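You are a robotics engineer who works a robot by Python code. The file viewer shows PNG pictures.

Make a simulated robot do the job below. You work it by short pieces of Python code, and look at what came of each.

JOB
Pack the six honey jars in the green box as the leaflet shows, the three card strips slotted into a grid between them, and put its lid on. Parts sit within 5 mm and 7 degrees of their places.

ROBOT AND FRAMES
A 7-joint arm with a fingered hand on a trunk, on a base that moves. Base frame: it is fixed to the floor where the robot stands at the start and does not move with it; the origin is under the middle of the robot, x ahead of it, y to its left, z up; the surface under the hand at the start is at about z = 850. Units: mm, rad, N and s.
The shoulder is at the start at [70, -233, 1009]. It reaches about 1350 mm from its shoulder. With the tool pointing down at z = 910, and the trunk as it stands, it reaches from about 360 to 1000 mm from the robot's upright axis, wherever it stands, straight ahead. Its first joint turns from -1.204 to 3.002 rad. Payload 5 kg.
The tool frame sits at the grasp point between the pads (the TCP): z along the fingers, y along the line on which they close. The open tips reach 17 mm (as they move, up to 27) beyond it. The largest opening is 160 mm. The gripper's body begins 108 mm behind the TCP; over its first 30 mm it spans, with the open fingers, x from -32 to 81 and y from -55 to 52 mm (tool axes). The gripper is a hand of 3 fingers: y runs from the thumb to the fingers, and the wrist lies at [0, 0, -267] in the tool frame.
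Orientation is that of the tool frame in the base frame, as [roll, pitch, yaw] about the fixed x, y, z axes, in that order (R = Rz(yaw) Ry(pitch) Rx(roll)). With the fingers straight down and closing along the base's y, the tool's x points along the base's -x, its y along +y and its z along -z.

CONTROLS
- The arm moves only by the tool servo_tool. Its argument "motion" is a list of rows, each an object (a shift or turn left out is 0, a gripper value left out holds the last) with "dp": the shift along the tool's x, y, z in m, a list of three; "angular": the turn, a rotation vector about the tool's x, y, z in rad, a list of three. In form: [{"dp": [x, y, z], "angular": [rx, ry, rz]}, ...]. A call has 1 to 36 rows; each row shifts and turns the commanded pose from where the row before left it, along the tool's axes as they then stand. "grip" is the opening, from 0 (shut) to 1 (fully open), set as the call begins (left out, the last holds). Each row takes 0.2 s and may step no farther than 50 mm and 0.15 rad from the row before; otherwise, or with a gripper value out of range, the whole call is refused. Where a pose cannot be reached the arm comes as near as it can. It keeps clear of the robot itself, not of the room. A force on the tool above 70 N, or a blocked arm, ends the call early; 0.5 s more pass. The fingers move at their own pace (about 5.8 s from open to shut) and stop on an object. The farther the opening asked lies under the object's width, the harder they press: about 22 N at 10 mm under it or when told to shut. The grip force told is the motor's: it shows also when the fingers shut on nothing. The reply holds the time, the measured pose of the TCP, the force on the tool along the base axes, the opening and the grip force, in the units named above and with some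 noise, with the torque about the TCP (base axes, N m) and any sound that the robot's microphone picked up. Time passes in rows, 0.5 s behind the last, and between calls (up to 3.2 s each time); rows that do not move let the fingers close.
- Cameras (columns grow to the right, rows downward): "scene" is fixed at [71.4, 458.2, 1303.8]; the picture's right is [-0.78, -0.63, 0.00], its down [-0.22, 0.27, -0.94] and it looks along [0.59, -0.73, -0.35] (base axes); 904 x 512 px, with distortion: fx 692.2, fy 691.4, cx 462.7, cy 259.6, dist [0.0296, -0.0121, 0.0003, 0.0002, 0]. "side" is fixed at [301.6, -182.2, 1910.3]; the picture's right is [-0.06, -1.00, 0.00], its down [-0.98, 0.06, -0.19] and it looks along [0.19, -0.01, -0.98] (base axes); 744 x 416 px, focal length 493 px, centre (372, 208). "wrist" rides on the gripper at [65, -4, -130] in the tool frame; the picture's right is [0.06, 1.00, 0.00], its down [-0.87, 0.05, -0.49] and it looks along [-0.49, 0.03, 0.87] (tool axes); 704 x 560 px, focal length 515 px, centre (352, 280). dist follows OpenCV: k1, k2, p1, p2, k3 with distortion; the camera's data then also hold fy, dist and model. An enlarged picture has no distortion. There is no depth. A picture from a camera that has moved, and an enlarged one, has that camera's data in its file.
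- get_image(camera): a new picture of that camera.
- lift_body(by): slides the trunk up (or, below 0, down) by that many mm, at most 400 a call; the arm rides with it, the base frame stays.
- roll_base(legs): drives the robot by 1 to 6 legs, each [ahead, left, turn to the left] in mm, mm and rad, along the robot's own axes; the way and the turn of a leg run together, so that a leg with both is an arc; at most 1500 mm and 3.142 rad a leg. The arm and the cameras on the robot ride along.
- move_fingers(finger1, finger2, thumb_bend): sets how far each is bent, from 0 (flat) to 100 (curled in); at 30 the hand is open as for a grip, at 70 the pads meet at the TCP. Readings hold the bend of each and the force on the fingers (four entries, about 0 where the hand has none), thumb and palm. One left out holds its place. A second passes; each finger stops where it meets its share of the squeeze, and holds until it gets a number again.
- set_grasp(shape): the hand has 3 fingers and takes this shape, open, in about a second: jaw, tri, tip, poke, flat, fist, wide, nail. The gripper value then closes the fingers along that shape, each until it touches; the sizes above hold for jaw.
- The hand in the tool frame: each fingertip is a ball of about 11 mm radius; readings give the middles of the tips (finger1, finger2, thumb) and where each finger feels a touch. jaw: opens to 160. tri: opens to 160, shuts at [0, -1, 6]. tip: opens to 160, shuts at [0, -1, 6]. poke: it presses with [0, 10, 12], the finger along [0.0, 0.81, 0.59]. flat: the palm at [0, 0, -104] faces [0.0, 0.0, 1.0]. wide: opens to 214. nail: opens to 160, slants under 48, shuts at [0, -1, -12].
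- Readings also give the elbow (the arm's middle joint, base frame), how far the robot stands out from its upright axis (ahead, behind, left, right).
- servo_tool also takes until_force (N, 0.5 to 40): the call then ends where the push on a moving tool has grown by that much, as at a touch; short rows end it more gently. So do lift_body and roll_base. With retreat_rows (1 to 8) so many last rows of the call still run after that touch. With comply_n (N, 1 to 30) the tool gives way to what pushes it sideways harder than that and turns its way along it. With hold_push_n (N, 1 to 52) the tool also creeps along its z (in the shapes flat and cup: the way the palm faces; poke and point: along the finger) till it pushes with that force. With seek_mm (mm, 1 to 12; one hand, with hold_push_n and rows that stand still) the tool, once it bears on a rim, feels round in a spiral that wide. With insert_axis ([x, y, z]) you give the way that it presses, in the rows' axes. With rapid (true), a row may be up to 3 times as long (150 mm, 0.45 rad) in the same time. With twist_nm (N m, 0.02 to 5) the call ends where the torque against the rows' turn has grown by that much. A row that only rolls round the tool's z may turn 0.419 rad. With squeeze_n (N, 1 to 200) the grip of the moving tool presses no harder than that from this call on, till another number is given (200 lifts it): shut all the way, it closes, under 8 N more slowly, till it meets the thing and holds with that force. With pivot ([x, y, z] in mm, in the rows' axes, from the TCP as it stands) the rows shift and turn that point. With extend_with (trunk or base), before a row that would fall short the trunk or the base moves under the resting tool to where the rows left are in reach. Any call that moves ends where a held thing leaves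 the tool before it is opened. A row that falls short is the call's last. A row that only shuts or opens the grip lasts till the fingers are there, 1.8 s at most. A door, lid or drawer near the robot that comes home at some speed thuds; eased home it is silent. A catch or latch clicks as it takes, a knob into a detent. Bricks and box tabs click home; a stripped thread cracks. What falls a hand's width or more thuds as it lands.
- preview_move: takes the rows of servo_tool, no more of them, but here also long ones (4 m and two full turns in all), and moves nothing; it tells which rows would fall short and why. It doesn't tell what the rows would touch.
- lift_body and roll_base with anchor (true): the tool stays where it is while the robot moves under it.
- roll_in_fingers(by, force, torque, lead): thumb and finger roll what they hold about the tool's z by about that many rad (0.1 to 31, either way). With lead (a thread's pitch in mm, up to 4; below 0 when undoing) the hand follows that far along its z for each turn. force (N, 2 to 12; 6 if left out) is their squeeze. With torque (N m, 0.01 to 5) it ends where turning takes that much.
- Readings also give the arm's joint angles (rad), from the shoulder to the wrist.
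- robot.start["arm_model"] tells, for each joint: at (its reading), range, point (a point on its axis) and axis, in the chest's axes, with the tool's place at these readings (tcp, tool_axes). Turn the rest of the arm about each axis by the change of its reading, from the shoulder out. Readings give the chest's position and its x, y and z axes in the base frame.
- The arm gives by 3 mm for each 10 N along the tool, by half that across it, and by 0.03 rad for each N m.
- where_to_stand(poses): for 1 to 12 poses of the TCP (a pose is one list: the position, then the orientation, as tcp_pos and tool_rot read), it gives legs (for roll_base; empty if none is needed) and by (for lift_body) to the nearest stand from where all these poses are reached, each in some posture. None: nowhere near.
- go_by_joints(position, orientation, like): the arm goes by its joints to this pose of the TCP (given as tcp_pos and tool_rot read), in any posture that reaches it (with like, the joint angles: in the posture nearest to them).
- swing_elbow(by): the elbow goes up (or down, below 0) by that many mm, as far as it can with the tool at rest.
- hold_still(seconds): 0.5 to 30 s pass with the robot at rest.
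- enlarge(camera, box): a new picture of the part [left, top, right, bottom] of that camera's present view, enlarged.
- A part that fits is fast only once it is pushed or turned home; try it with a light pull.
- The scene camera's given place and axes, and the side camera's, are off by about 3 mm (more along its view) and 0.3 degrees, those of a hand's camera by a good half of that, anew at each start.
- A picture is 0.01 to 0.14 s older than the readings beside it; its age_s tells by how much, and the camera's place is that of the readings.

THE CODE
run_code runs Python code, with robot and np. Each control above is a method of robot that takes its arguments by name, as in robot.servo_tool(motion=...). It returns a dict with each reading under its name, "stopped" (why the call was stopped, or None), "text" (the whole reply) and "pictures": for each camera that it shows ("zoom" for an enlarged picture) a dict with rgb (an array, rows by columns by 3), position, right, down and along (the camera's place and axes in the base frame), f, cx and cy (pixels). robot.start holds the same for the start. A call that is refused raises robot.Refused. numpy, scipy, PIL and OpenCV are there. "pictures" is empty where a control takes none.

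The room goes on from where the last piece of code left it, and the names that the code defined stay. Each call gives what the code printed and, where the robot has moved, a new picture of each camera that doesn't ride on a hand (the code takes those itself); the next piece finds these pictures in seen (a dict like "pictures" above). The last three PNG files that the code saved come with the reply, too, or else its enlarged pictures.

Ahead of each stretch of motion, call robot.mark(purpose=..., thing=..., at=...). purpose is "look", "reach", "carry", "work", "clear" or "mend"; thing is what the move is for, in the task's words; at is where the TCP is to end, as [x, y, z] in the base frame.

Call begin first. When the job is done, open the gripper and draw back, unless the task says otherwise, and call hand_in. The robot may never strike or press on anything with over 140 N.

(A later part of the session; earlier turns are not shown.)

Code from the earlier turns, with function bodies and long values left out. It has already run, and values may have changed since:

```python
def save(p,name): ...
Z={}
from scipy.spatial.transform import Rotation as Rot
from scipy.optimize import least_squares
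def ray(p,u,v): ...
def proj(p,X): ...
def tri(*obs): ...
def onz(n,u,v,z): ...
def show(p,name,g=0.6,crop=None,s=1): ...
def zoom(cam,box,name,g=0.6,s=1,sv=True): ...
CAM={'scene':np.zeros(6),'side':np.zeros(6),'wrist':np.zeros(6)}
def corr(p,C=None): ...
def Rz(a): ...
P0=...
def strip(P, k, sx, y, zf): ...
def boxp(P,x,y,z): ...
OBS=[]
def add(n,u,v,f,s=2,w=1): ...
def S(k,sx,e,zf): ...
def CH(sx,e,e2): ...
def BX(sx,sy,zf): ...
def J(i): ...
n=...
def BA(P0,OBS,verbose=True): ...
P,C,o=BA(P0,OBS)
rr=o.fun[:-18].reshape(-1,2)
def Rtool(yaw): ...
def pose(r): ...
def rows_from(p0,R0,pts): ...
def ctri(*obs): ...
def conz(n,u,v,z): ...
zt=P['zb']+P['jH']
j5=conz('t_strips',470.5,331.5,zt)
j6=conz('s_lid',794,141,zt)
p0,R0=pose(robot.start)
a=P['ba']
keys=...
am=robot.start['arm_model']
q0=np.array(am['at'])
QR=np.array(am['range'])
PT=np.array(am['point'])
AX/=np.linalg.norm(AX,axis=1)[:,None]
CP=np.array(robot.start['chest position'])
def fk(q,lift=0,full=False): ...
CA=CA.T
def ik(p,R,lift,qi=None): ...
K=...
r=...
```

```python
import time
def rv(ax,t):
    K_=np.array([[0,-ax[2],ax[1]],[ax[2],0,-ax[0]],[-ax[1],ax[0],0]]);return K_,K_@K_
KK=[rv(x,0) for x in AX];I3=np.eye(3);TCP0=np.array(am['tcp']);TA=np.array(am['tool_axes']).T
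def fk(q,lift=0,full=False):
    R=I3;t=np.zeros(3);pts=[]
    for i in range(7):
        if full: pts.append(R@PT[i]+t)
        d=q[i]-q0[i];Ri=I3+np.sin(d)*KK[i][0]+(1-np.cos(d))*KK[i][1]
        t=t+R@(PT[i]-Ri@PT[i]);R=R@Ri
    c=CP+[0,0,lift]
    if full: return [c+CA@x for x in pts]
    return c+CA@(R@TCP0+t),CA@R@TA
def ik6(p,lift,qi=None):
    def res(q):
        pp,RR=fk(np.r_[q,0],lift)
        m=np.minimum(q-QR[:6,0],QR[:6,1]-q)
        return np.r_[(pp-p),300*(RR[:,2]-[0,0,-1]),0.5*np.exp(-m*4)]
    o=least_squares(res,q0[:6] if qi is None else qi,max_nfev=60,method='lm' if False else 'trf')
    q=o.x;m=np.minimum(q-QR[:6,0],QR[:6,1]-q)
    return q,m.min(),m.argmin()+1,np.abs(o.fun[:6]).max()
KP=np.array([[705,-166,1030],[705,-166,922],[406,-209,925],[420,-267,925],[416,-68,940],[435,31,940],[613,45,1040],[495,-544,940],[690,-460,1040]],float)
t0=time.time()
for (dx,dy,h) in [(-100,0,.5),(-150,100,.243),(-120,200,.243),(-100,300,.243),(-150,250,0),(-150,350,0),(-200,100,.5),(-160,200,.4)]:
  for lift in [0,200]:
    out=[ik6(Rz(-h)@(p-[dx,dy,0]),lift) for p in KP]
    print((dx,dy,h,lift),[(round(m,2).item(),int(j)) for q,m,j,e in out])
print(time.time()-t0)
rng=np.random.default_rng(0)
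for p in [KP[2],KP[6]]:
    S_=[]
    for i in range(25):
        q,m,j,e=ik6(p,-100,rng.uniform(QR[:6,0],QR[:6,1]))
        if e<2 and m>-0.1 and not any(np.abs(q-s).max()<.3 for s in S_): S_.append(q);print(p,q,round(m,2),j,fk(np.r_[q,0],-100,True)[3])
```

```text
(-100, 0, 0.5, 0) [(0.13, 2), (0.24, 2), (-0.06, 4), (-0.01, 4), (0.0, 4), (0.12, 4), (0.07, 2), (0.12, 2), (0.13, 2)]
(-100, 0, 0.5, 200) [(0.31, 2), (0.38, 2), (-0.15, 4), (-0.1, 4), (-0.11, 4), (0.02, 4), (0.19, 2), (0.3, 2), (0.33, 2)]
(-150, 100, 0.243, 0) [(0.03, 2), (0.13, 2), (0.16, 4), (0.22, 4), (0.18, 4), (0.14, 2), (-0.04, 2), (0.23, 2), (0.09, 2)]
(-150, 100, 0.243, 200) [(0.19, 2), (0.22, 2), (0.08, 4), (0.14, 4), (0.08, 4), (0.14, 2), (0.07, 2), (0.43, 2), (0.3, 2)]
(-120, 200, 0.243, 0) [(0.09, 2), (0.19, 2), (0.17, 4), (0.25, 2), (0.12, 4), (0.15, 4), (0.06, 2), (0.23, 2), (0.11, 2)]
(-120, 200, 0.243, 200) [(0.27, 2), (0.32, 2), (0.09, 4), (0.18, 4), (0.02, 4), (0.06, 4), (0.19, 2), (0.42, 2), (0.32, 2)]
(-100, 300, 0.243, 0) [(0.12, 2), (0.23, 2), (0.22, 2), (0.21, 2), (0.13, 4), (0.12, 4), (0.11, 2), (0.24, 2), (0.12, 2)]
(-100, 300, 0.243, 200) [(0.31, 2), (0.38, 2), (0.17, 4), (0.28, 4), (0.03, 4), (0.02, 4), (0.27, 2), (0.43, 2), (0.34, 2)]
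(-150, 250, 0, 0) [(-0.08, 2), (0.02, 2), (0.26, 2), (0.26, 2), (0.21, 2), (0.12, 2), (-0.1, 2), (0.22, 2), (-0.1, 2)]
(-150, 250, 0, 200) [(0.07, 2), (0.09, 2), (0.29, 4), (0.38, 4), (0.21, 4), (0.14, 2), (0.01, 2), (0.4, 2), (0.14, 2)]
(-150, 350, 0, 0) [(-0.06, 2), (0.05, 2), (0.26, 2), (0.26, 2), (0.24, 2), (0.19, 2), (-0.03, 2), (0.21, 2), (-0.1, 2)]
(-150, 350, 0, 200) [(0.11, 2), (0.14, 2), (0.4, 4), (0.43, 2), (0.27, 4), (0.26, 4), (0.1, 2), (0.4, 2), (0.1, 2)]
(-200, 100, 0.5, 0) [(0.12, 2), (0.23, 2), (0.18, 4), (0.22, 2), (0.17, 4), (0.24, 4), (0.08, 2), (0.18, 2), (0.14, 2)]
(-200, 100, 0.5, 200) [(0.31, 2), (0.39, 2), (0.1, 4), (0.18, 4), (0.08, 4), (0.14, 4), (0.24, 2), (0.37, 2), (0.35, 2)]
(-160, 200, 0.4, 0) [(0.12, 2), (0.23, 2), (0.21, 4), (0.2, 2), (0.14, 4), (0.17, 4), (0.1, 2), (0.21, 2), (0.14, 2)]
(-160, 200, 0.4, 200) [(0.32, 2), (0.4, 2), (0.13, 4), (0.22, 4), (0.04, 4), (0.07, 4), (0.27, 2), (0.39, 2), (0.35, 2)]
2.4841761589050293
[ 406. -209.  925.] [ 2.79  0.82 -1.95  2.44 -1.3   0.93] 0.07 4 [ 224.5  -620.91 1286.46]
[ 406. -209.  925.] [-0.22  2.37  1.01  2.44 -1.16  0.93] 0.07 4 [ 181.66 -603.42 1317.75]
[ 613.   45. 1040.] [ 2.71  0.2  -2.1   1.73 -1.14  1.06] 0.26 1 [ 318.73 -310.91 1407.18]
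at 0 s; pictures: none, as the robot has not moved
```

```python
KP=np.array([[705,-166,1030],[406,-209,925],[406,-209,1040],[399,-180,960],[416,-68,940],[416,-68,1040],[435,31,940],[435,31,1040],[613,45,1040],[495,-544,940],[690,-460,1040],[618,-316,1140]],float)
for (dx,dy,h) in [(-200,150,.3),(-230,120,.35),(-220,180,.3),(-250,100,.4),(-200,200,.243),(-240,150,.35)]:
  for lift in [120,200]:
    out=[ik6(Rz(-h)@(p-[dx,dy,0]),lift) for p in KP]
    el=Rz(h)@fk(np.r_[out[1][0],0],lift,True)[3]+[dx,dy,0]
    print((dx,dy,h,lift),[(round(m,2).item(),int(j)) for q,m,j,e in out],el.round())
dx,dy,h,lift=-220,160,.33,160
for s in [0,.5,1]: print(ik6(KP[-1],lift*s)[1:3])
for s in [0,.5,1]: print(ik6(Rz(-h*s)@(KP[-1]-[dx*s,dy*s,0]),lift)[1:3])
for p,y in K: 
    q,m,j=ik(Rz(-h)@(np.array(p)-[dx,dy,0.]),Rtool(y-h),lift); print(p,round(y,2),q,round(m,2),j,(Rz(h)@fk(q,lift,True)[3]+[dx,dy,0]).round())
```

```text
(-200, 150, 0.3, 120) [(0.16, 2), (0.2, 4), (0.27, 4), (0.18, 4), (0.18, 4), (0.24, 4), (0.24, 4), (0.2, 2), (0.1, 2), (0.36, 2), (0.22, 2), (0.14, 2)] [ 110. -479. 1452.]
(-200, 150, 0.3, 200) [(0.22, 2), (0.19, 4), (0.22, 4), (0.16, 4), (0.16, 4), (0.19, 4), (0.22, 4), (0.24, 2), (0.14, 2), (0.43, 2), (0.3, 2), (0.22, 2)] [ 152. -488. 1492.]
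(-230, 120, 0.35, 120) [(0.16, 2), (0.23, 4), (0.27, 2), (0.22, 4), (0.22, 4), (0.26, 2), (0.24, 2), (0.2, 2), (0.09, 2), (0.36, 2), (0.22, 2), (0.13, 2)] [ 119. -489. 1452.]
(-230, 120, 0.35, 200) [(0.22, 2), (0.22, 4), (0.25, 4), (0.19, 4), (0.21, 4), (0.23, 4), (0.25, 2), (0.23, 2), (0.13, 2), (0.43, 2), (0.3, 2), (0.22, 2)] [ 161. -496. 1491.]
(-220, 180, 0.3, 120) [(0.16, 2), (0.27, 4), (0.27, 2), (0.25, 4), (0.23, 4), (0.27, 2), (0.27, 2), (0.22, 2), (0.11, 2), (0.36, 2), (0.21, 2), (0.13, 2)] [  86. -451. 1452.]
(-220, 180, 0.3, 200) [(0.22, 2), (0.26, 4), (0.28, 4), (0.22, 4), (0.21, 4), (0.23, 4), (0.26, 4), (0.26, 2), (0.15, 2), (0.44, 2), (0.29, 2), (0.22, 2)] [ 125. -462. 1492.]
(-250, 100, 0.4, 120) [(0.16, 2), (0.25, 4), (0.27, 2), (0.23, 4), (0.25, 4), (0.26, 2), (0.25, 2), (0.2, 2), (0.1, 2), (0.35, 2), (0.23, 2), (0.14, 2)] [ 123. -494. 1452.]
(-250, 100, 0.4, 200) [(0.22, 2), (0.24, 4), (0.26, 4), (0.21, 4), (0.23, 4), (0.25, 4), (0.26, 2), (0.24, 2), (0.14, 2), (0.43, 2), (0.31, 2), (0.22, 2)] [ 165. -500. 1491.]
(-200, 200, 0.243, 120) [(0.14, 2), (0.26, 4), (0.27, 2), (0.24, 4), (0.21, 4), (0.26, 2), (0.25, 4), (0.21, 2), (0.09, 2), (0.36, 2), (0.2, 2), (0.12, 2)] [  80. -444. 1451.]
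(-200, 200, 0.243, 200) [(0.2, 2), (0.25, 4), (0.28, 4), (0.22, 4), (0.2, 4), (0.22, 4), (0.24, 4), (0.25, 2), (0.14, 2), (0.44, 2), (0.27, 2), (0.21, 2)] [ 120. -456. 1491.]
(-240, 150, 0.35, 120) [(0.16, 2), (0.27, 4), (0.27, 2), (0.25, 4), (0.24, 4), (0.26, 2), (0.26, 2), (0.21, 2), (0.11, 2), (0.36, 2), (0.22, 2), (0.13, 2)] [  97. -465. 1452.]
(-240, 150, 0.35, 200) [(0.22, 2), (0.26, 4), (0.29, 4), (0.23, 4), (0.23, 4), (0.25, 4), (0.28, 2), (0.26, 2), (0.15, 2), (0.44, 2), (0.3, 2), (0.22, 2)] [ 136. -474. 1492.]
(np.float64(-0.015064949604462807), np.int64(2))
(np.float64(0.07436964937436841), np.int64(2))
(np.float64(0.14232181255664278), np.int64(2))
(np.float64(0.14232181255664278), np.int64(2))
(np.float64(0.17145372495353017), np.int64(2))
(np.float64(0.18155997742061825), np.int64(2))
[705, -166, 1030] -1.33 [-0.62  2.36  0.36  1.51 -1.17  0.64  2.12] 0.2 2 [ 299. -315. 1481.]
[705, -166, 922] -1.33 [-0.75  2.3   0.4   1.55 -1.08  0.52  2.19] 0.27 2 [ 326. -333. 1426.]
[442, -231, 1030] -1.33 [ 0.05  2.25 -0.12  2.14 -1.12  0.53  2.3 ] 0.31 2 [  83. -447. 1520.]
[442, -231, 925] -1.33 [-0.07  2.16 -0.16  2.18 -1.04  0.35  2.34] 0.33 4 [ 129. -465. 1471.]
[406, -209, 925] 0.24 [-0.03  2.16 -0.16  2.28 -1.04  0.32  0.84] 0.24 4 [ 117. -470. 1473.]
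[406, -209, 1040] 0.24 [ 0.11  2.26 -0.1   2.23 -1.13  0.54  0.8 ] 0.28 4 [  62. -452. 1524.]
[416, -68, 940] 0.24 [-0.37  2.2   0.33  2.32 -1.08  0.34  1.14] 0.2 4 [ 215. -410. 1473.]
[435, 31, 940] 0.24 [-0.63  2.29  0.64  2.26 -1.11  0.34  1.3 ] 0.25 4 [ 292. -344. 1461.]
[435, 31, 1040] 0.24 [-0.46  2.32  0.64  2.22 -1.16  0.53  1.26] 0.24 2 [ 242. -345. 1515.]
[613, 45, 940] 0.24 [-0.83  2.39  0.7   1.82 -1.14  0.43  1.01] 0.18 2 [ 355. -277. 1437.]
[613, 45, 1040] 0.24 [-0.69  2.43  0.69  1.78 -1.22  0.56  0.96] 0.14 2 [ 322. -271. 1488.]
[495, -544, 940] 0.24 [ 0.05  2.17 -0.6   1.65 -0.98  0.55  0.14] 0.4 2 [  91. -484. 1468.]
[690, -460, 930] 1.81 [-0.58  2.2  -0.05  1.3  -1.    0.68 -1.37] 0.37 2 [ 268. -401. 1424.]
at 0 s; pictures: none, as the robot has not moved
```

```python
zoom('wrist',[0,0,330,262],'w0_lid',s=2)
def brief(r):
    print({k:r[k] for k in r if k not in('text','pictures','chest axes','stands out','trunk travel left (down, up)','chest position','shape')})
robot.mark(purpose='reach',thing='long card strip',at=[618.6,-316.5,1140.3])
r=robot.lift_body(by=190,anchor=True); brief(r)
r=robot.roll_base(legs=[[-185,170,0.32]],anchor=True); brief(r); last=r
```

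```text
{'stopped': None, 't': 3.4, 'tcp_pos': [617.4, -315.6, 1138.8], 'tool_rot': [3.139, -0.002, -3.141], 'ft_force': [-1.1, 0.0, 0.2], 'moment': [0.0, 0.0, -0.01], 'width': 160.1, 'finger_force': 0.0, 'bend': [30.0, 30.0, 30.0], 'finger forces': [0.1, 0.0, 0.0, 0.0, 0.0, 0.0], 'fingertips': [[14.9, 90.6, 6.4], [-15.4, 89.4, 7.2], [0.0, -92.5, 5.2]], 'joint angles': [-0.445, 2.407, 0.709, 2.094, -1.216, 0.658, 1.124], 'elbow': [283.4, -591.1, 1577.6], 'robot x, y, heading': [0.7, -1.7, 0.001]}
{'stopped': None, 't': 8.7, 'tcp_pos': [621.8, -318.2, 1141.7], 'tool_rot': [3.139, -0.003, 3.139], 'ft_force': [0.6, -0.1, 0.2], 'moment': [0.01, -0.01, 0.03], 'width': 160.2, 'finger_force': 0.0, 'bend': [30.0, 30.0, 30.0], 'finger forces': [0.0, 0.1, 0.0, 0.1, 0.0, 0.0], 'fingertips': [[15.2, 89.4, 6.1], [-14.9, 90.8, 6.3], [0.0, -92.5, 5.2]], 'joint angles': [-0.297, 2.197, 0.269, 1.609, -1.45, 0.59, 0.574], 'elbow': [199.5, -444.2, 1515.3], 'robot x, y, heading': [-204.1, 137.8, 0.319]}
at 9 s; pictures: scene, side, w0_lid.png
```

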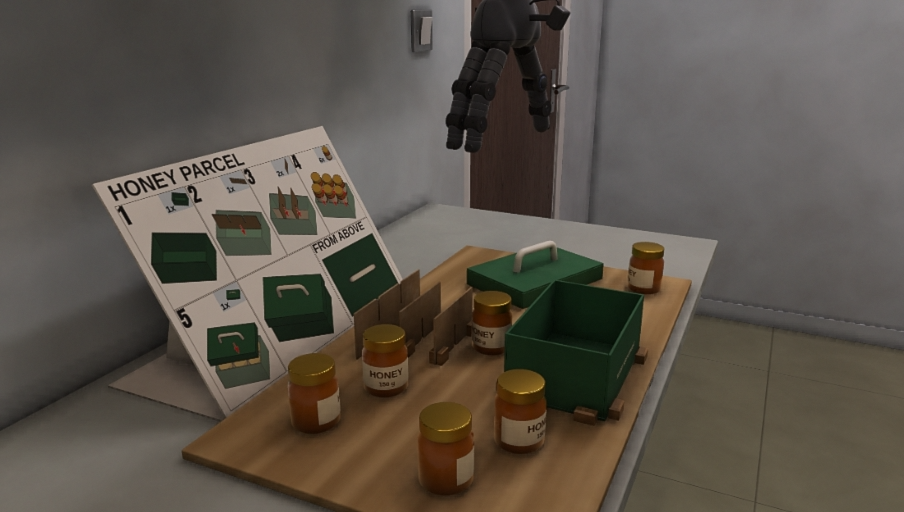

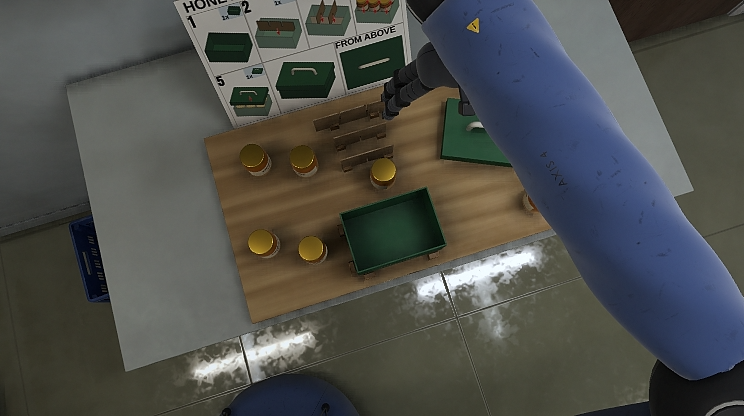

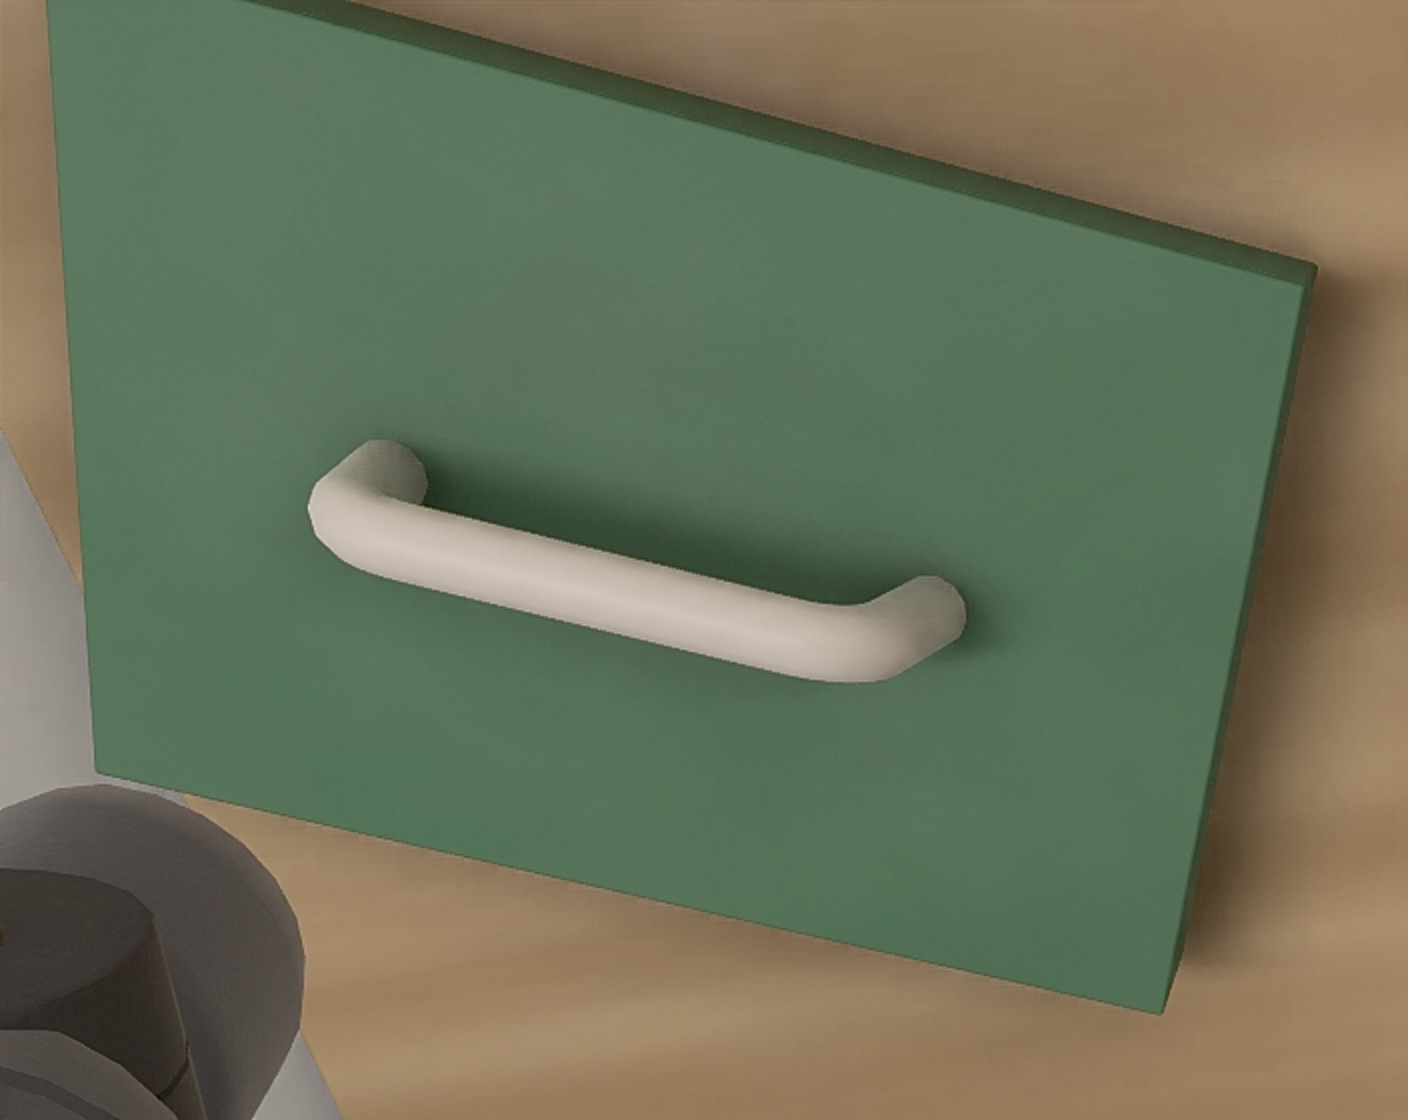

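```python
from scipy.spatial.transform import Slerp
def mkpath(p0,R0,wps,R1,n=None,rad=35,rot=(0,1),vmax=36,wmax=0.12):
    W=[np.array(p0,float)]+[np.array(w,float) for w in wps]
    pts=[W[0]]
    for i in range(1,len(W)-1):
        u=W[i-1]-W[i];v=W[i+1]-W[i];lu,lv=np.linalg.norm(u),np.linalg.norm(v)
        rr=rad[i-1] if hasattr(rad,'__len__') else rad
        A=W[i]+u/lu*min(rr,lu*(.9 if i==1 else .5));B=W[i]+v/lv*min(rr,lv*(.9 if i==len(W)-2 else .5))
        for t in np.linspace(0,1,15): pts.append((1-t)**2*A+2*t*(1-t)*W[i]+t*t*B)
    pts.append(W[-1]);pts=np.array(pts)
    s=np.r_[0,np.cumsum(np.linalg.norm(np.diff(pts,axis=0),axis=1)+1e-9)];L=s[-1]
    w=Rot.from_matrix(R0.T@R1).as_rotvec()
    def gen(n):
        t=(np.arange(n)+.5)/n; v=np.minimum(1,np.minimum(t,1-t)/.25+.08); f=np.cumsum(v)/v.sum()
        g=np.clip((f-rot[0])/(rot[1]-rot[0]),0,1)
        return f,g
    k=n or 1
    while True:
        f,g=gen(k)
        if (np.diff(np.r_[0,f]).max()*L<=vmax and np.diff(np.r_[0,g]).max()*np.linalg.norm(w)<=wmax) or k>=36: break
        k+=1
    return [(np.array([np.interp(x*L,s,pts[:,j]) for j in range(3)]),R0@Rot.from_rotvec(w*y).as_matrix()) for x,y in zip(f,g)]
LOG=[]
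def go(wps,R1=None,n=None,rad=35,rot=(0,1),vmax=36,wmax=0.12,still=0,**kw):
    global last
    p0,R0=pose(last)
    rows=rows_from(p0,R0,mkpath(p0,R0,wps,R0 if R1 is None else R1,n,rad,rot,vmax,wmax))+[{}]*still
    pv=robot.preview_move(motion=rows)
    if 'row' in str(pv.get('would fall short')) and not str(pv.get('would fall short')).startswith('no'):
        print('NOT RUN',pv['text']);return None
    last=robot.servo_tool(motion=rows,**kw);LOG.append(last);print(len(rows),'rows');brief(last);return last
p0,R0=pose(last)
tgt=np.array([P['Lx'],P['Ly'],980.])
print(robot.preview_move(motion=rows_from(p0,R0,mkpath(p0,R0,[tgt+[0,0,50],tgt],Rtool(a-np.pi/2),n=22)))['text'])
robot.mark(purpose='reach',thing='long card strip',at=[P['Lx'],P['Ly'],923.])
r=go([tgt+[0,0,50],tgt],Rtool(a-np.pi/2),n=22,rot=(0,.9),grip=24/160)
if r: print(r['pictures'].keys()); p=robot.get_image(camera='wrist')['pictures']['wrist'];p['cam']='wrist';Z['w1']=p;show(p,'w1',s=2)
```

```text
every row is in reach
fingertips at the last pose, as now bent (base frame): [[787.0, -128.0, 975.0], [794.0, -157.0, 975.0], [614.0, -187.0, 975.0]]
22 rows
{'stopped': None, 't': 14.3, 'tcp_pos': [703.0, -164.1, 981.9], 'tool_rot': [-3.141, 0.003, 1.82], 'ft_force': [-0.2, 0.0, -0.6], 'moment': [-0.01, -0.01, -0.02], 'width': 24.0, 'finger_force': 0.1, 'bend': [64.0, 64.0, 64.0], 'finger forces': [0.0, 0.0, 0.0, 0.0, 0.1, 0.0], 'fingertips': [[14.8, 22.8, 5.9], [-15.3, 22.1, 6.2], [-0.1, -24.0, 4.4]], 'joint angles': [-0.723, 2.293, 0.483, 1.616, -1.164, 0.494, 2.215], 'elbow': [330.8, -362.4, 1465.1], "joints allow a turn about the tool's z of": [0.873, -5.411], 'robot x, y, heading': [-204.0, 137.8, 0.319]}
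dict_keys([])
at 14 s; pictures: scene, side, w1.png
```

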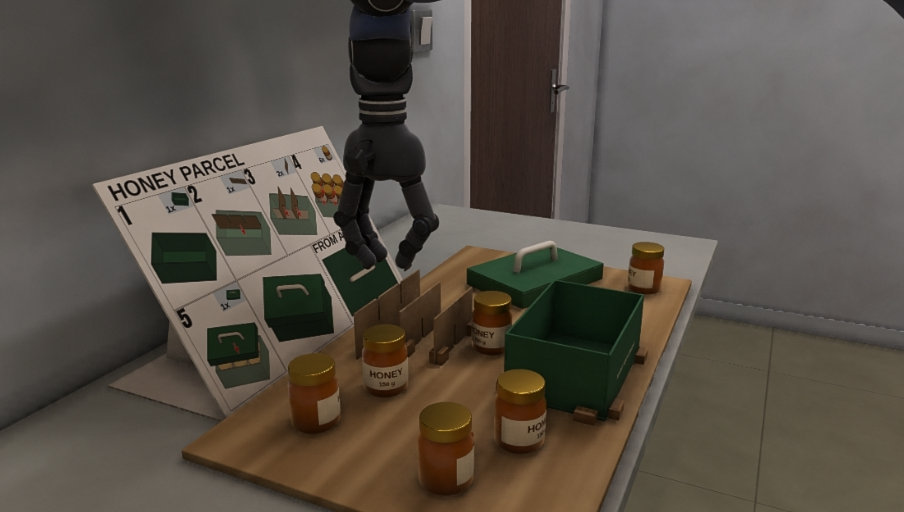

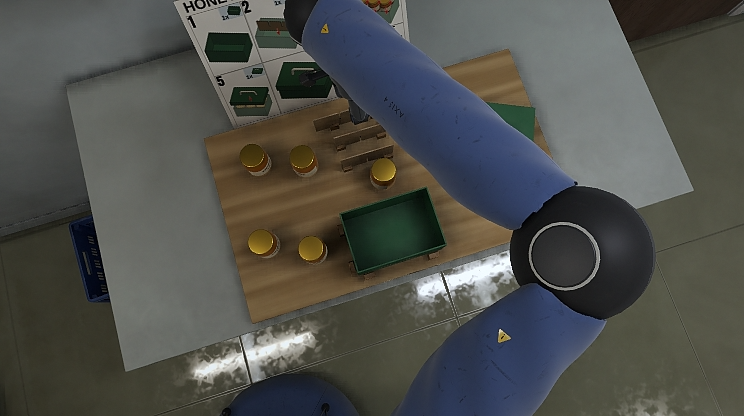

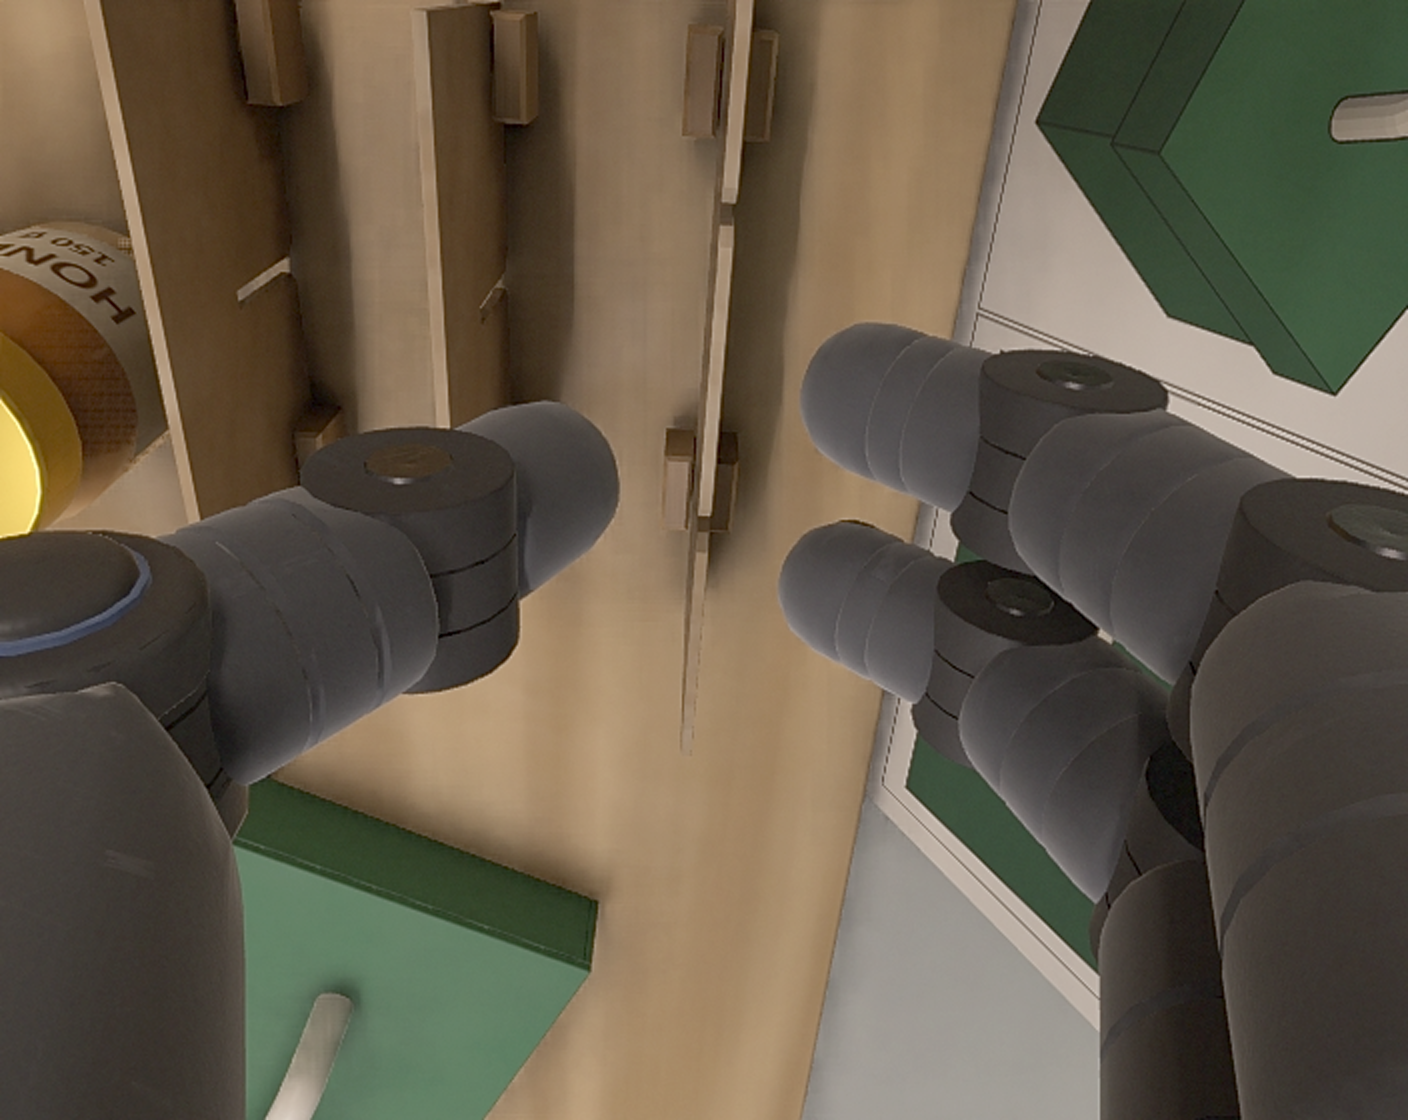

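```python
for i in range(4):
    r=robot.get_image(camera='wrist');p=r['pictures']['wrist'];print(p['position'],np.array2string(p['along'],precision=4),np.array2string(p['right'],precision=4))
print(r['text'],r.keys())
p0,R0=pose(last);print('cam in tool',R0.T@(p['position']-p0),np.array2string(R0.T@np.stack([p['right'],p['down'],p['along']],1),precision=4))
p=Z['w0'];p0,R0=pose(robot.start);print('cam in tool',R0.T@(p['position']-p0),np.array2string(R0.T@np.stack([p['right'],p['down'],p['along']],1),precision=4))
zoom('scene',[300,190,500,303],'s_h1',g=0.5,s=2)
zoom('wrist',[190,0,440,200],'w1a',s=2)
zoom('wrist',[230,200,480,400],'w1b',s=2);
```

```text
[ 683.1 -103.2 1111.8] [ 0.1499 -0.4684 -0.8707] [0.9525 0.3045 0.0003]
[ 683.1 -103.2 1111.8] [ 0.1499 -0.4684 -0.8707] [0.9525 0.3045 0.0003]
[ 683.1 -103.2 1111.8] [ 0.1499 -0.4684 -0.8707] [0.9525 0.3045 0.0003]
[ 683.1 -103.2 1111.8] [ 0.1499 -0.4684 -0.8707] [0.9525 0.3045 0.0003]
taken dict_keys(['stopped', 'text', 'taken', 'pictures'])
cam in tool [  63.54   -4.34 -130.09] [[ 0.0602 -0.8706 -0.4883]
 [ 0.9982  0.052   0.0303]
 [-0.0011 -0.4892  0.8722]]
cam in tool [  64.56   -3.49 -129.67] [[ 0.0613 -0.868  -0.4927]
 [ 0.9981  0.054   0.0293]
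 [ 0.0011 -0.4934  0.8698]]
at 14 s; pictures: s_h1.png, w1a.png, w1b.png
```

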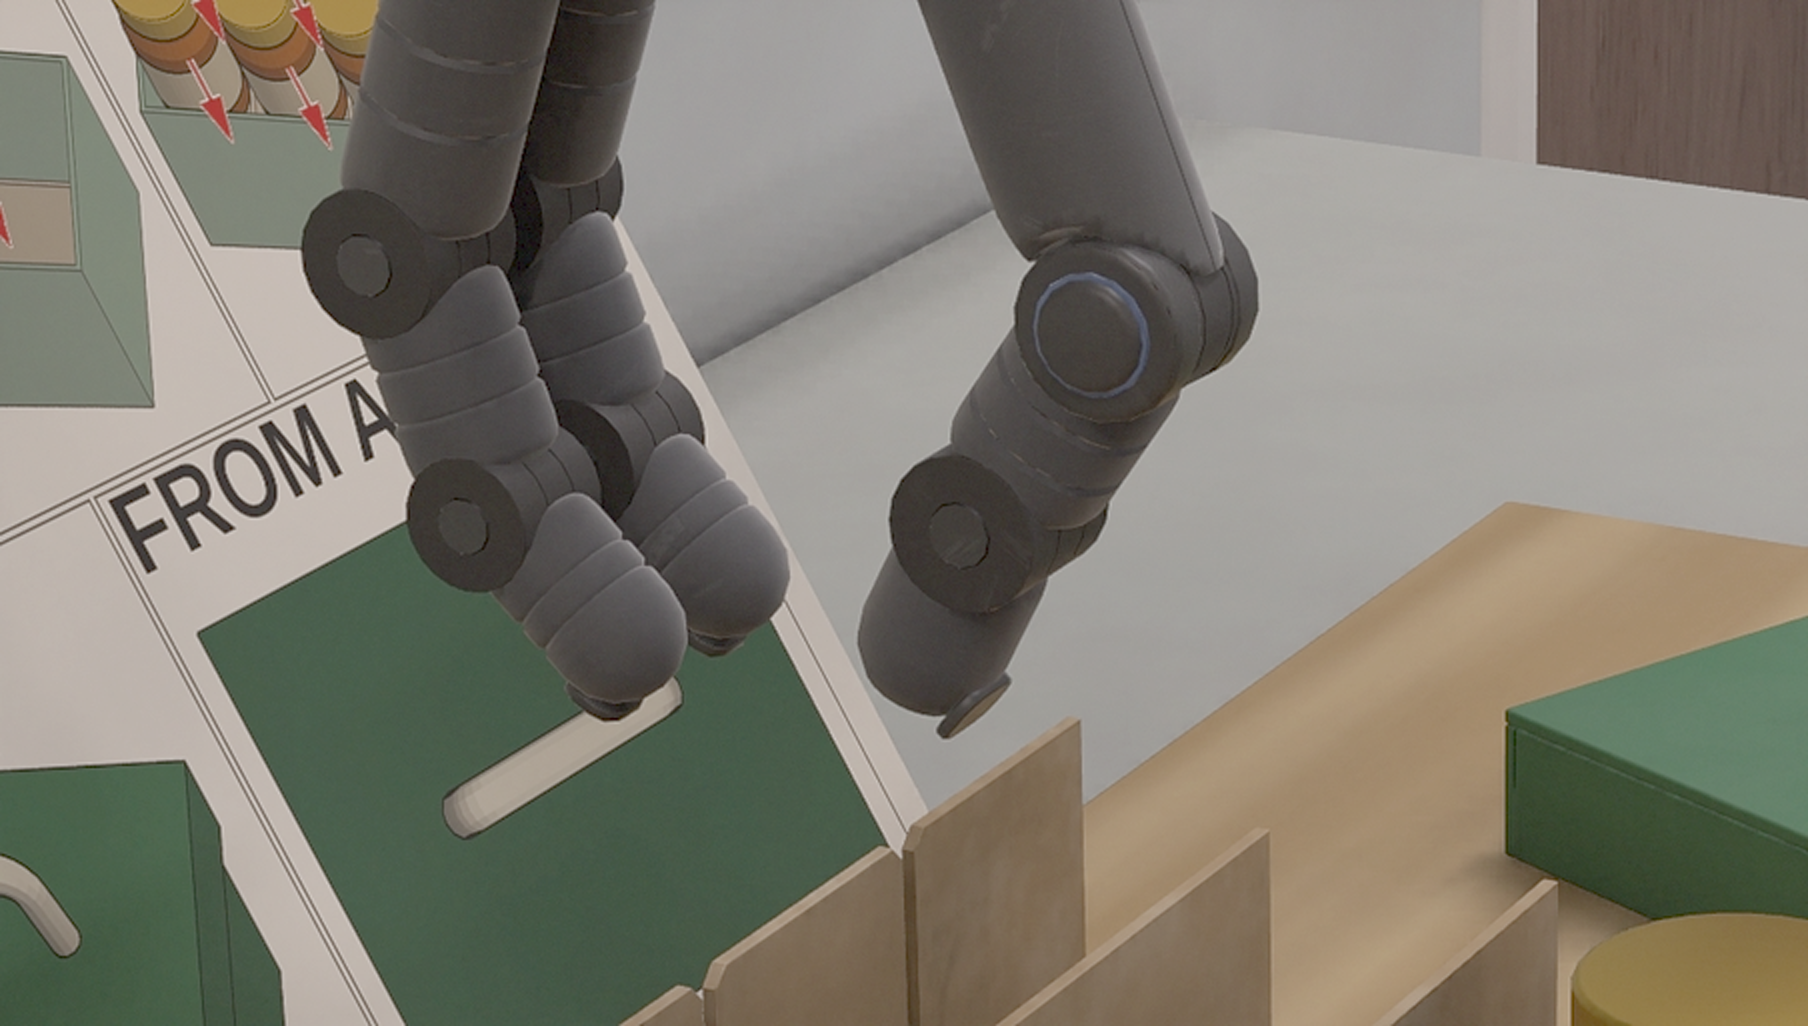

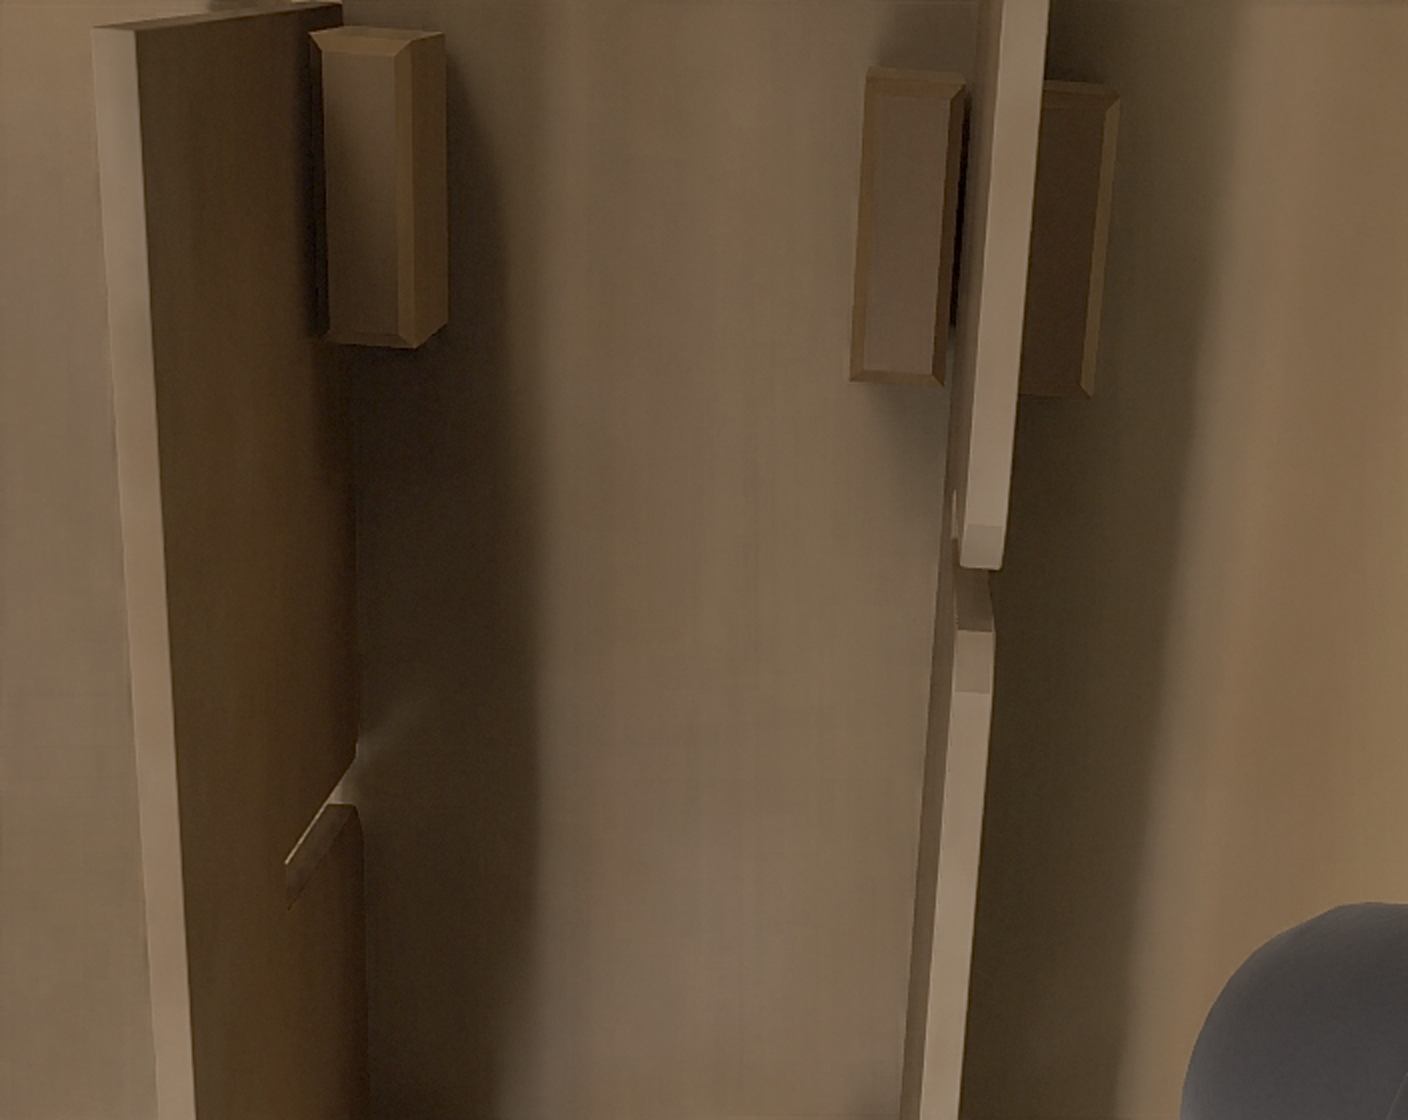

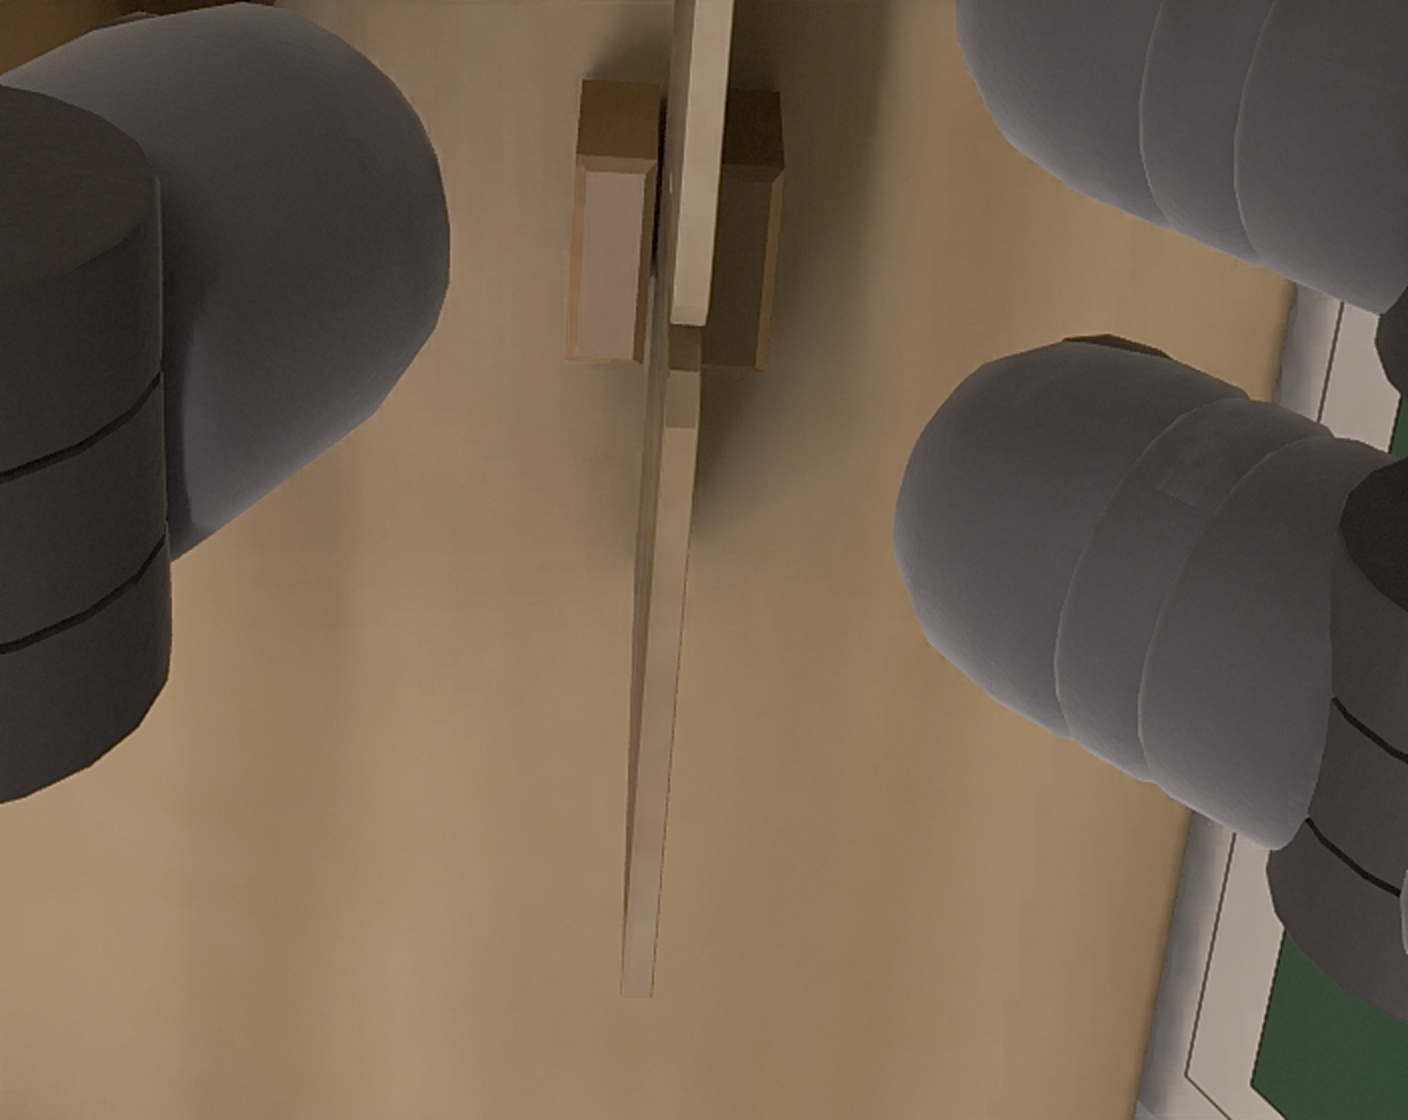

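```python
for uv,f in [((93,29),S('B',-1,1,1)),((135,29),S('B',1,1,1)),((341,4),S('B',1,1,0)),((968,525),CH(-1,1,1)),((1006,526),CH(1,1,1)),((953,692),CH(-1,1,-1)),((990,694),CH(1,1,-1))]: add('w1a',*uv,f)
for uv,f in [((674,306),CH(-1,-1,1)),((707,307),CH(1,-1,1)),((664,427),CH(-1,-1,-1)),((696,429),CH(1,-1,-1)),((622,996),S('L',-1,-1,1)),((653,998),S('L',1,-1,1))]: add('w1b',*uv,f)
P.update(dx=650,dy=-450,da=-.18,dW=130,dL=190,dH=25)
def LD(sx,sy,zf): return lambda P: np.array([P['dx'],P['dy'],P['zb']])+Rz(P['da'])@np.array([sx*P['dW']/2,sy*P['dL']/2,zf*P['dH']])
for n,uv,f in [('w0_lid',(1163,1016),LD(1,1,1)),('w0_lid',(1304,286),LD(-1,1,1)),('w0_lid',(94,772),LD(1,-1,1)),('w0_lid',(1319,264),LD(-1,1,0)),('w1',(591,971),LD(1,1,1)),('w1',(599,902),LD(1,1,0)),('s_h1',(1505,711),LD(1,1,1)),('s_h1',(1506,853),LD(1,1,0)),('s_box6',(281,208),LD(-1,1,1)),('s_box6',(275,413),LD(-1,1,0)),('s_lid',(1223,416),LD(-1,-1,1)),('s_box6',(1236,45),LD(-1,-1,0))]: add(n,*uv,f,w=.7)
P,C,o=BA(P,OBS)
rr=o.fun[:-18].reshape(-1,2)
for ob,r in zip(OBS,rr):
    if np.abs(r).max()>1.3: print(ob[:3],r)
CAM.update(C)
p0,R0=pose(last)
for nm,A_,B_ in [('f1 distal',(463,527),(1075,372)),('f1 mid',(363,265),(1385,528)),('th distal',(958,535),(408,461))]:
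    X,e=ctri(('s_h1',A_[0]/2,A_[1]/2),('w1',B_[0]/2,B_[1]/2));print(nm,R0.T@(X-p0),e)
def ontoolx(n,u,v,x,pr=None):
    p0,R0=pr or pose(last);o,d=ray(corr(Z[n]),u,v);o=R0.T@(o-p0);d=R0.T@d;return o+d*(x-o[0])/d[0]
for nm,uv,x in [('f1 ball',(615,630),15),('f2 ball',(720,572),-15),('th ball',(935,640),0),('th nail',(946,738),0),('f1 nail',(612,720),15),('th mid',(1087,337),17)]: print(nm,ontoolx('s_h1',uv[0]/2,uv[1]/2,x))
```

```text
rms 0.4084552710470835 max 1.4262868794319843
{'zb': (np.float64(865.6401), np.float64(1.453)), 'bx': (np.float64(443.0726), np.float64(0.641)), 'by': (np.float64(-230.5667), np.float64(0.536)), 'ba': (np.float64(0.2436), np.float64(0.002)), 'bW': (np.float64(122.4488), np.float64(0.294)), 'bL': (np.float64(182.6715), np.float64(0.472)), 'bH': (np.float64(83.2235), np.float64(0.293)), 'H': (np.float64(65.4663), np.float64(0.226)), 'T': (np.float64(2.2634), np.float64(0.055)), 'LL': (np.float64(174.5859), np.float64(0.374)), 'LS': (np.float64(114.7028), np.float64(0.23)), 'pitch': (np.float64(59.9295), np.float64(0.155)), 'ch': (np.float64(9.7686), np.float64(0.083)), 'Lx': (np.float64(705.1236), np.float64(0.363)), 'Ly': (np.float64(-165.6137), np.float64(0.302)), 'La': (np.float64(0.243), np.float64(0.002)), 'Lt': (np.float64(-0.0012), np.float64(0.003)), 'Bx': (np.float64(656.6004), np.float64(0.344)), 'By': (np.float64(-177.4619), np.float64(0.327)), 'Ba': (np.float64(0.2421), np.float64(0.002)), 'Bt': (np.float64(-0.002), np.float64(0.003)), 'Ax': (np.float64(608.1121), np.float64(0.441)), 'Ay': (np.float64(-189.5318), np.float64(0.343)), 'Aa': (np.float64(0.2434), np.float64(0.002)), 'At': (np.float64(-0.0013), np.float64(0.004)), 'jH': (np.float64(71.7548), np.float64(0.415)), 'j1x': (np.float64(435.8348), np.float64(0.835)), 'j1y': (np.float64(31.3511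), np.float64(0.853)), 'j2x': (np.float64(416.5814), np.float64(0.814)), 'j2y': (np.float64(-67.2229), np.float64(0.785)), 'j3x': (np.float64(614.0164), np.float64(0.73)), 'j3y': (np.float64(45.8545), np.float64(0.758)), 'j4x': (np.float64(604.9996), np.float64(0.663)), 'j4y': (np.float64(-55.7147), np.float64(0.663)), 'dx': (np.float64(650.5689), np.float64(0.479)), 'dy': (np.float64(-455.031), np.float64(0.483)), 'da': (np.float64(-0.1843), np.float64(0.003)), 'dW': (np.float64(131.3294), np.float64(0.454)), 'dL': (np.float64(191.5436), np.float64(0.559)), 'dH': (np.float64(28.1607), np.float64(0.334))}
scene [-0.34 -1.58 -4.19] [ 0.23  0.24 -0.01]
side [-0.79  0.11  5.43] [-0.22 -0.02  0.07]
wrist [-0.24  0.21  1.3 ] [-0.06  0.05 -0.15]
('s_strips6', 205.5, 186.0) [-1.17  1.43]
('s_strips6', 575.0, 101.0) [ 0.46 -1.37]
f1 distal [ 25.78  41.18 -13.78] [0.02 0.02]
f1 mid [ 26.56  55.14 -52.77] [0.3 0.3]
th distal [ 12.34 -35.49 -19.62] [0.12 0.12]
f1 ball [15.   22.49  3.33]
f2 ball [-15.    22.3    4.02]
th ball [ -0.   -23.9    2.81]
th nail [  0.   -25.24  18.29]
f1 nail [15.   23.85 18.04]
th mid [ 17.   -59.86 -54.4 ]
at 14 s; pictures: none, as the robot has not moved
```

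```python
def orth(M):
    U,_,Vt=np.linalg.svd(M);return U@Vt
CTp=np.array([64.6,-3.8,-130.0]);CTR=orth(np.array([[0.0608,-0.8693,-0.4905],[0.9981,0.053,0.0298],[0,-0.4913,0.871]]))
SAMP=[]
def wpose(p):
    M=orth(np.stack([p['right'],p['down'],p['along']],1));R=M@CTR.T
    return np.array(p['position'])-R@CTp,R
def wrist(name=None,s=2,g=.6):
    p=robot.get_image(camera='wrist')['pictures']['wrist'];p['cam']='wrist'
    if name: Z[name]=p;show(p,name,g,s=s)
    return p
def now(): return wpose(wrist())
def Rx(t): return Rot.from_euler('x',t).as_matrix()
def Ry(t): return Rot.from_euler('y',t).as_matrix()
def brief(r):
    print({k:r[k] for k in r if k not in('text','pictures','chest axes','stands out','trunk travel left (down, up)','chest position','shape','elbow','robot x, y, heading',"joints allow a turn about the tool's z of")})
def go(wps,R1=None,n=None,rad=35,rot=(0,1),vmax=36,wmax=0.12,still=0,pre=0,**kw):
    global last
    p0,R0=now(); R1=R0 if R1 is None else R1
    rows=[{}]*pre+rows_from(p0,R0,mkpath(p0,R0,wps,R1,n,rad,rot,vmax,wmax))+[{}]*still
    pv=robot.preview_move(motion=rows)
    if 'every row is in reach' not in pv['text']: raise Exception('NOT RUN '+pv['text'])
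    last=robot.servo_tool(motion=rows,**kw);LOG.append(last);print(len(rows),'rows');brief(last)
    p,R=now();pr,Rr=pose(last);SAMP.append(np.r_[R.T@(pr-p),1000*Rot.from_matrix(R.T@Rr).as_rotvec()])
    print('  cam pose',p,'err',p-wps[-1],'rot err mrad',1000*Rot.from_matrix(R1.T@R).as_rotvec(),'read-cam',SAMP[-1])
    return last
print(now())
tgt=np.array([P['Lx'],P['Ly'],924.5])
robot.mark(purpose='reach',thing='long card strip',at=tgt.tolist())
go([tgt],Rtool(a-np.pi/2)@Rx(-0.05),n=7,rot=(0,.7))
wrist('w2'); zoom('scene',[320,245,470,330],'s_h2',s=2);
```

```text
(array([ 702.73, -164.93,  981.83]), array([[-0.25,  0.97,  0.  ],
       [ 0.97,  0.25, -0.  ],
       [-0.  ,  0.  , -1.  ]]))
7 rows
{'stopped': None, 't': 15.9, 'tcp_pos': [705.6, -166.1, 924.1], 'tool_rot': [3.092, 0.001, 1.81], 'ft_force': [-0.2, 0.2, 0.5], 'moment': [0.01, -0.02, 0.0], 'width': 24.0, 'finger_force': 0.1, 'bend': [64.0, 64.0, 64.0], 'finger forces': [0.0, 0.0, 0.0, 0.1, 0.0, 0.1], 'fingertips': [[14.8, 22.8, 5.9], [-15.3, 22.1, 6.2], [-0.1, -24.0, 4.4]], 'joint angles': [-0.777, 2.248, 0.485, 1.662, -1.075, 0.386, 2.267]}
  cam pose [ 705.57 -163.39  923.31] err [ 0.44  2.23 -1.19] rot err mrad [-0.07 -1.04  2.11] read-cam [-2.64 -0.58 -0.81  0.48 -0.17  2.07]
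at 16 s; pictures: scene, side, w2.png, s_h2.png
```

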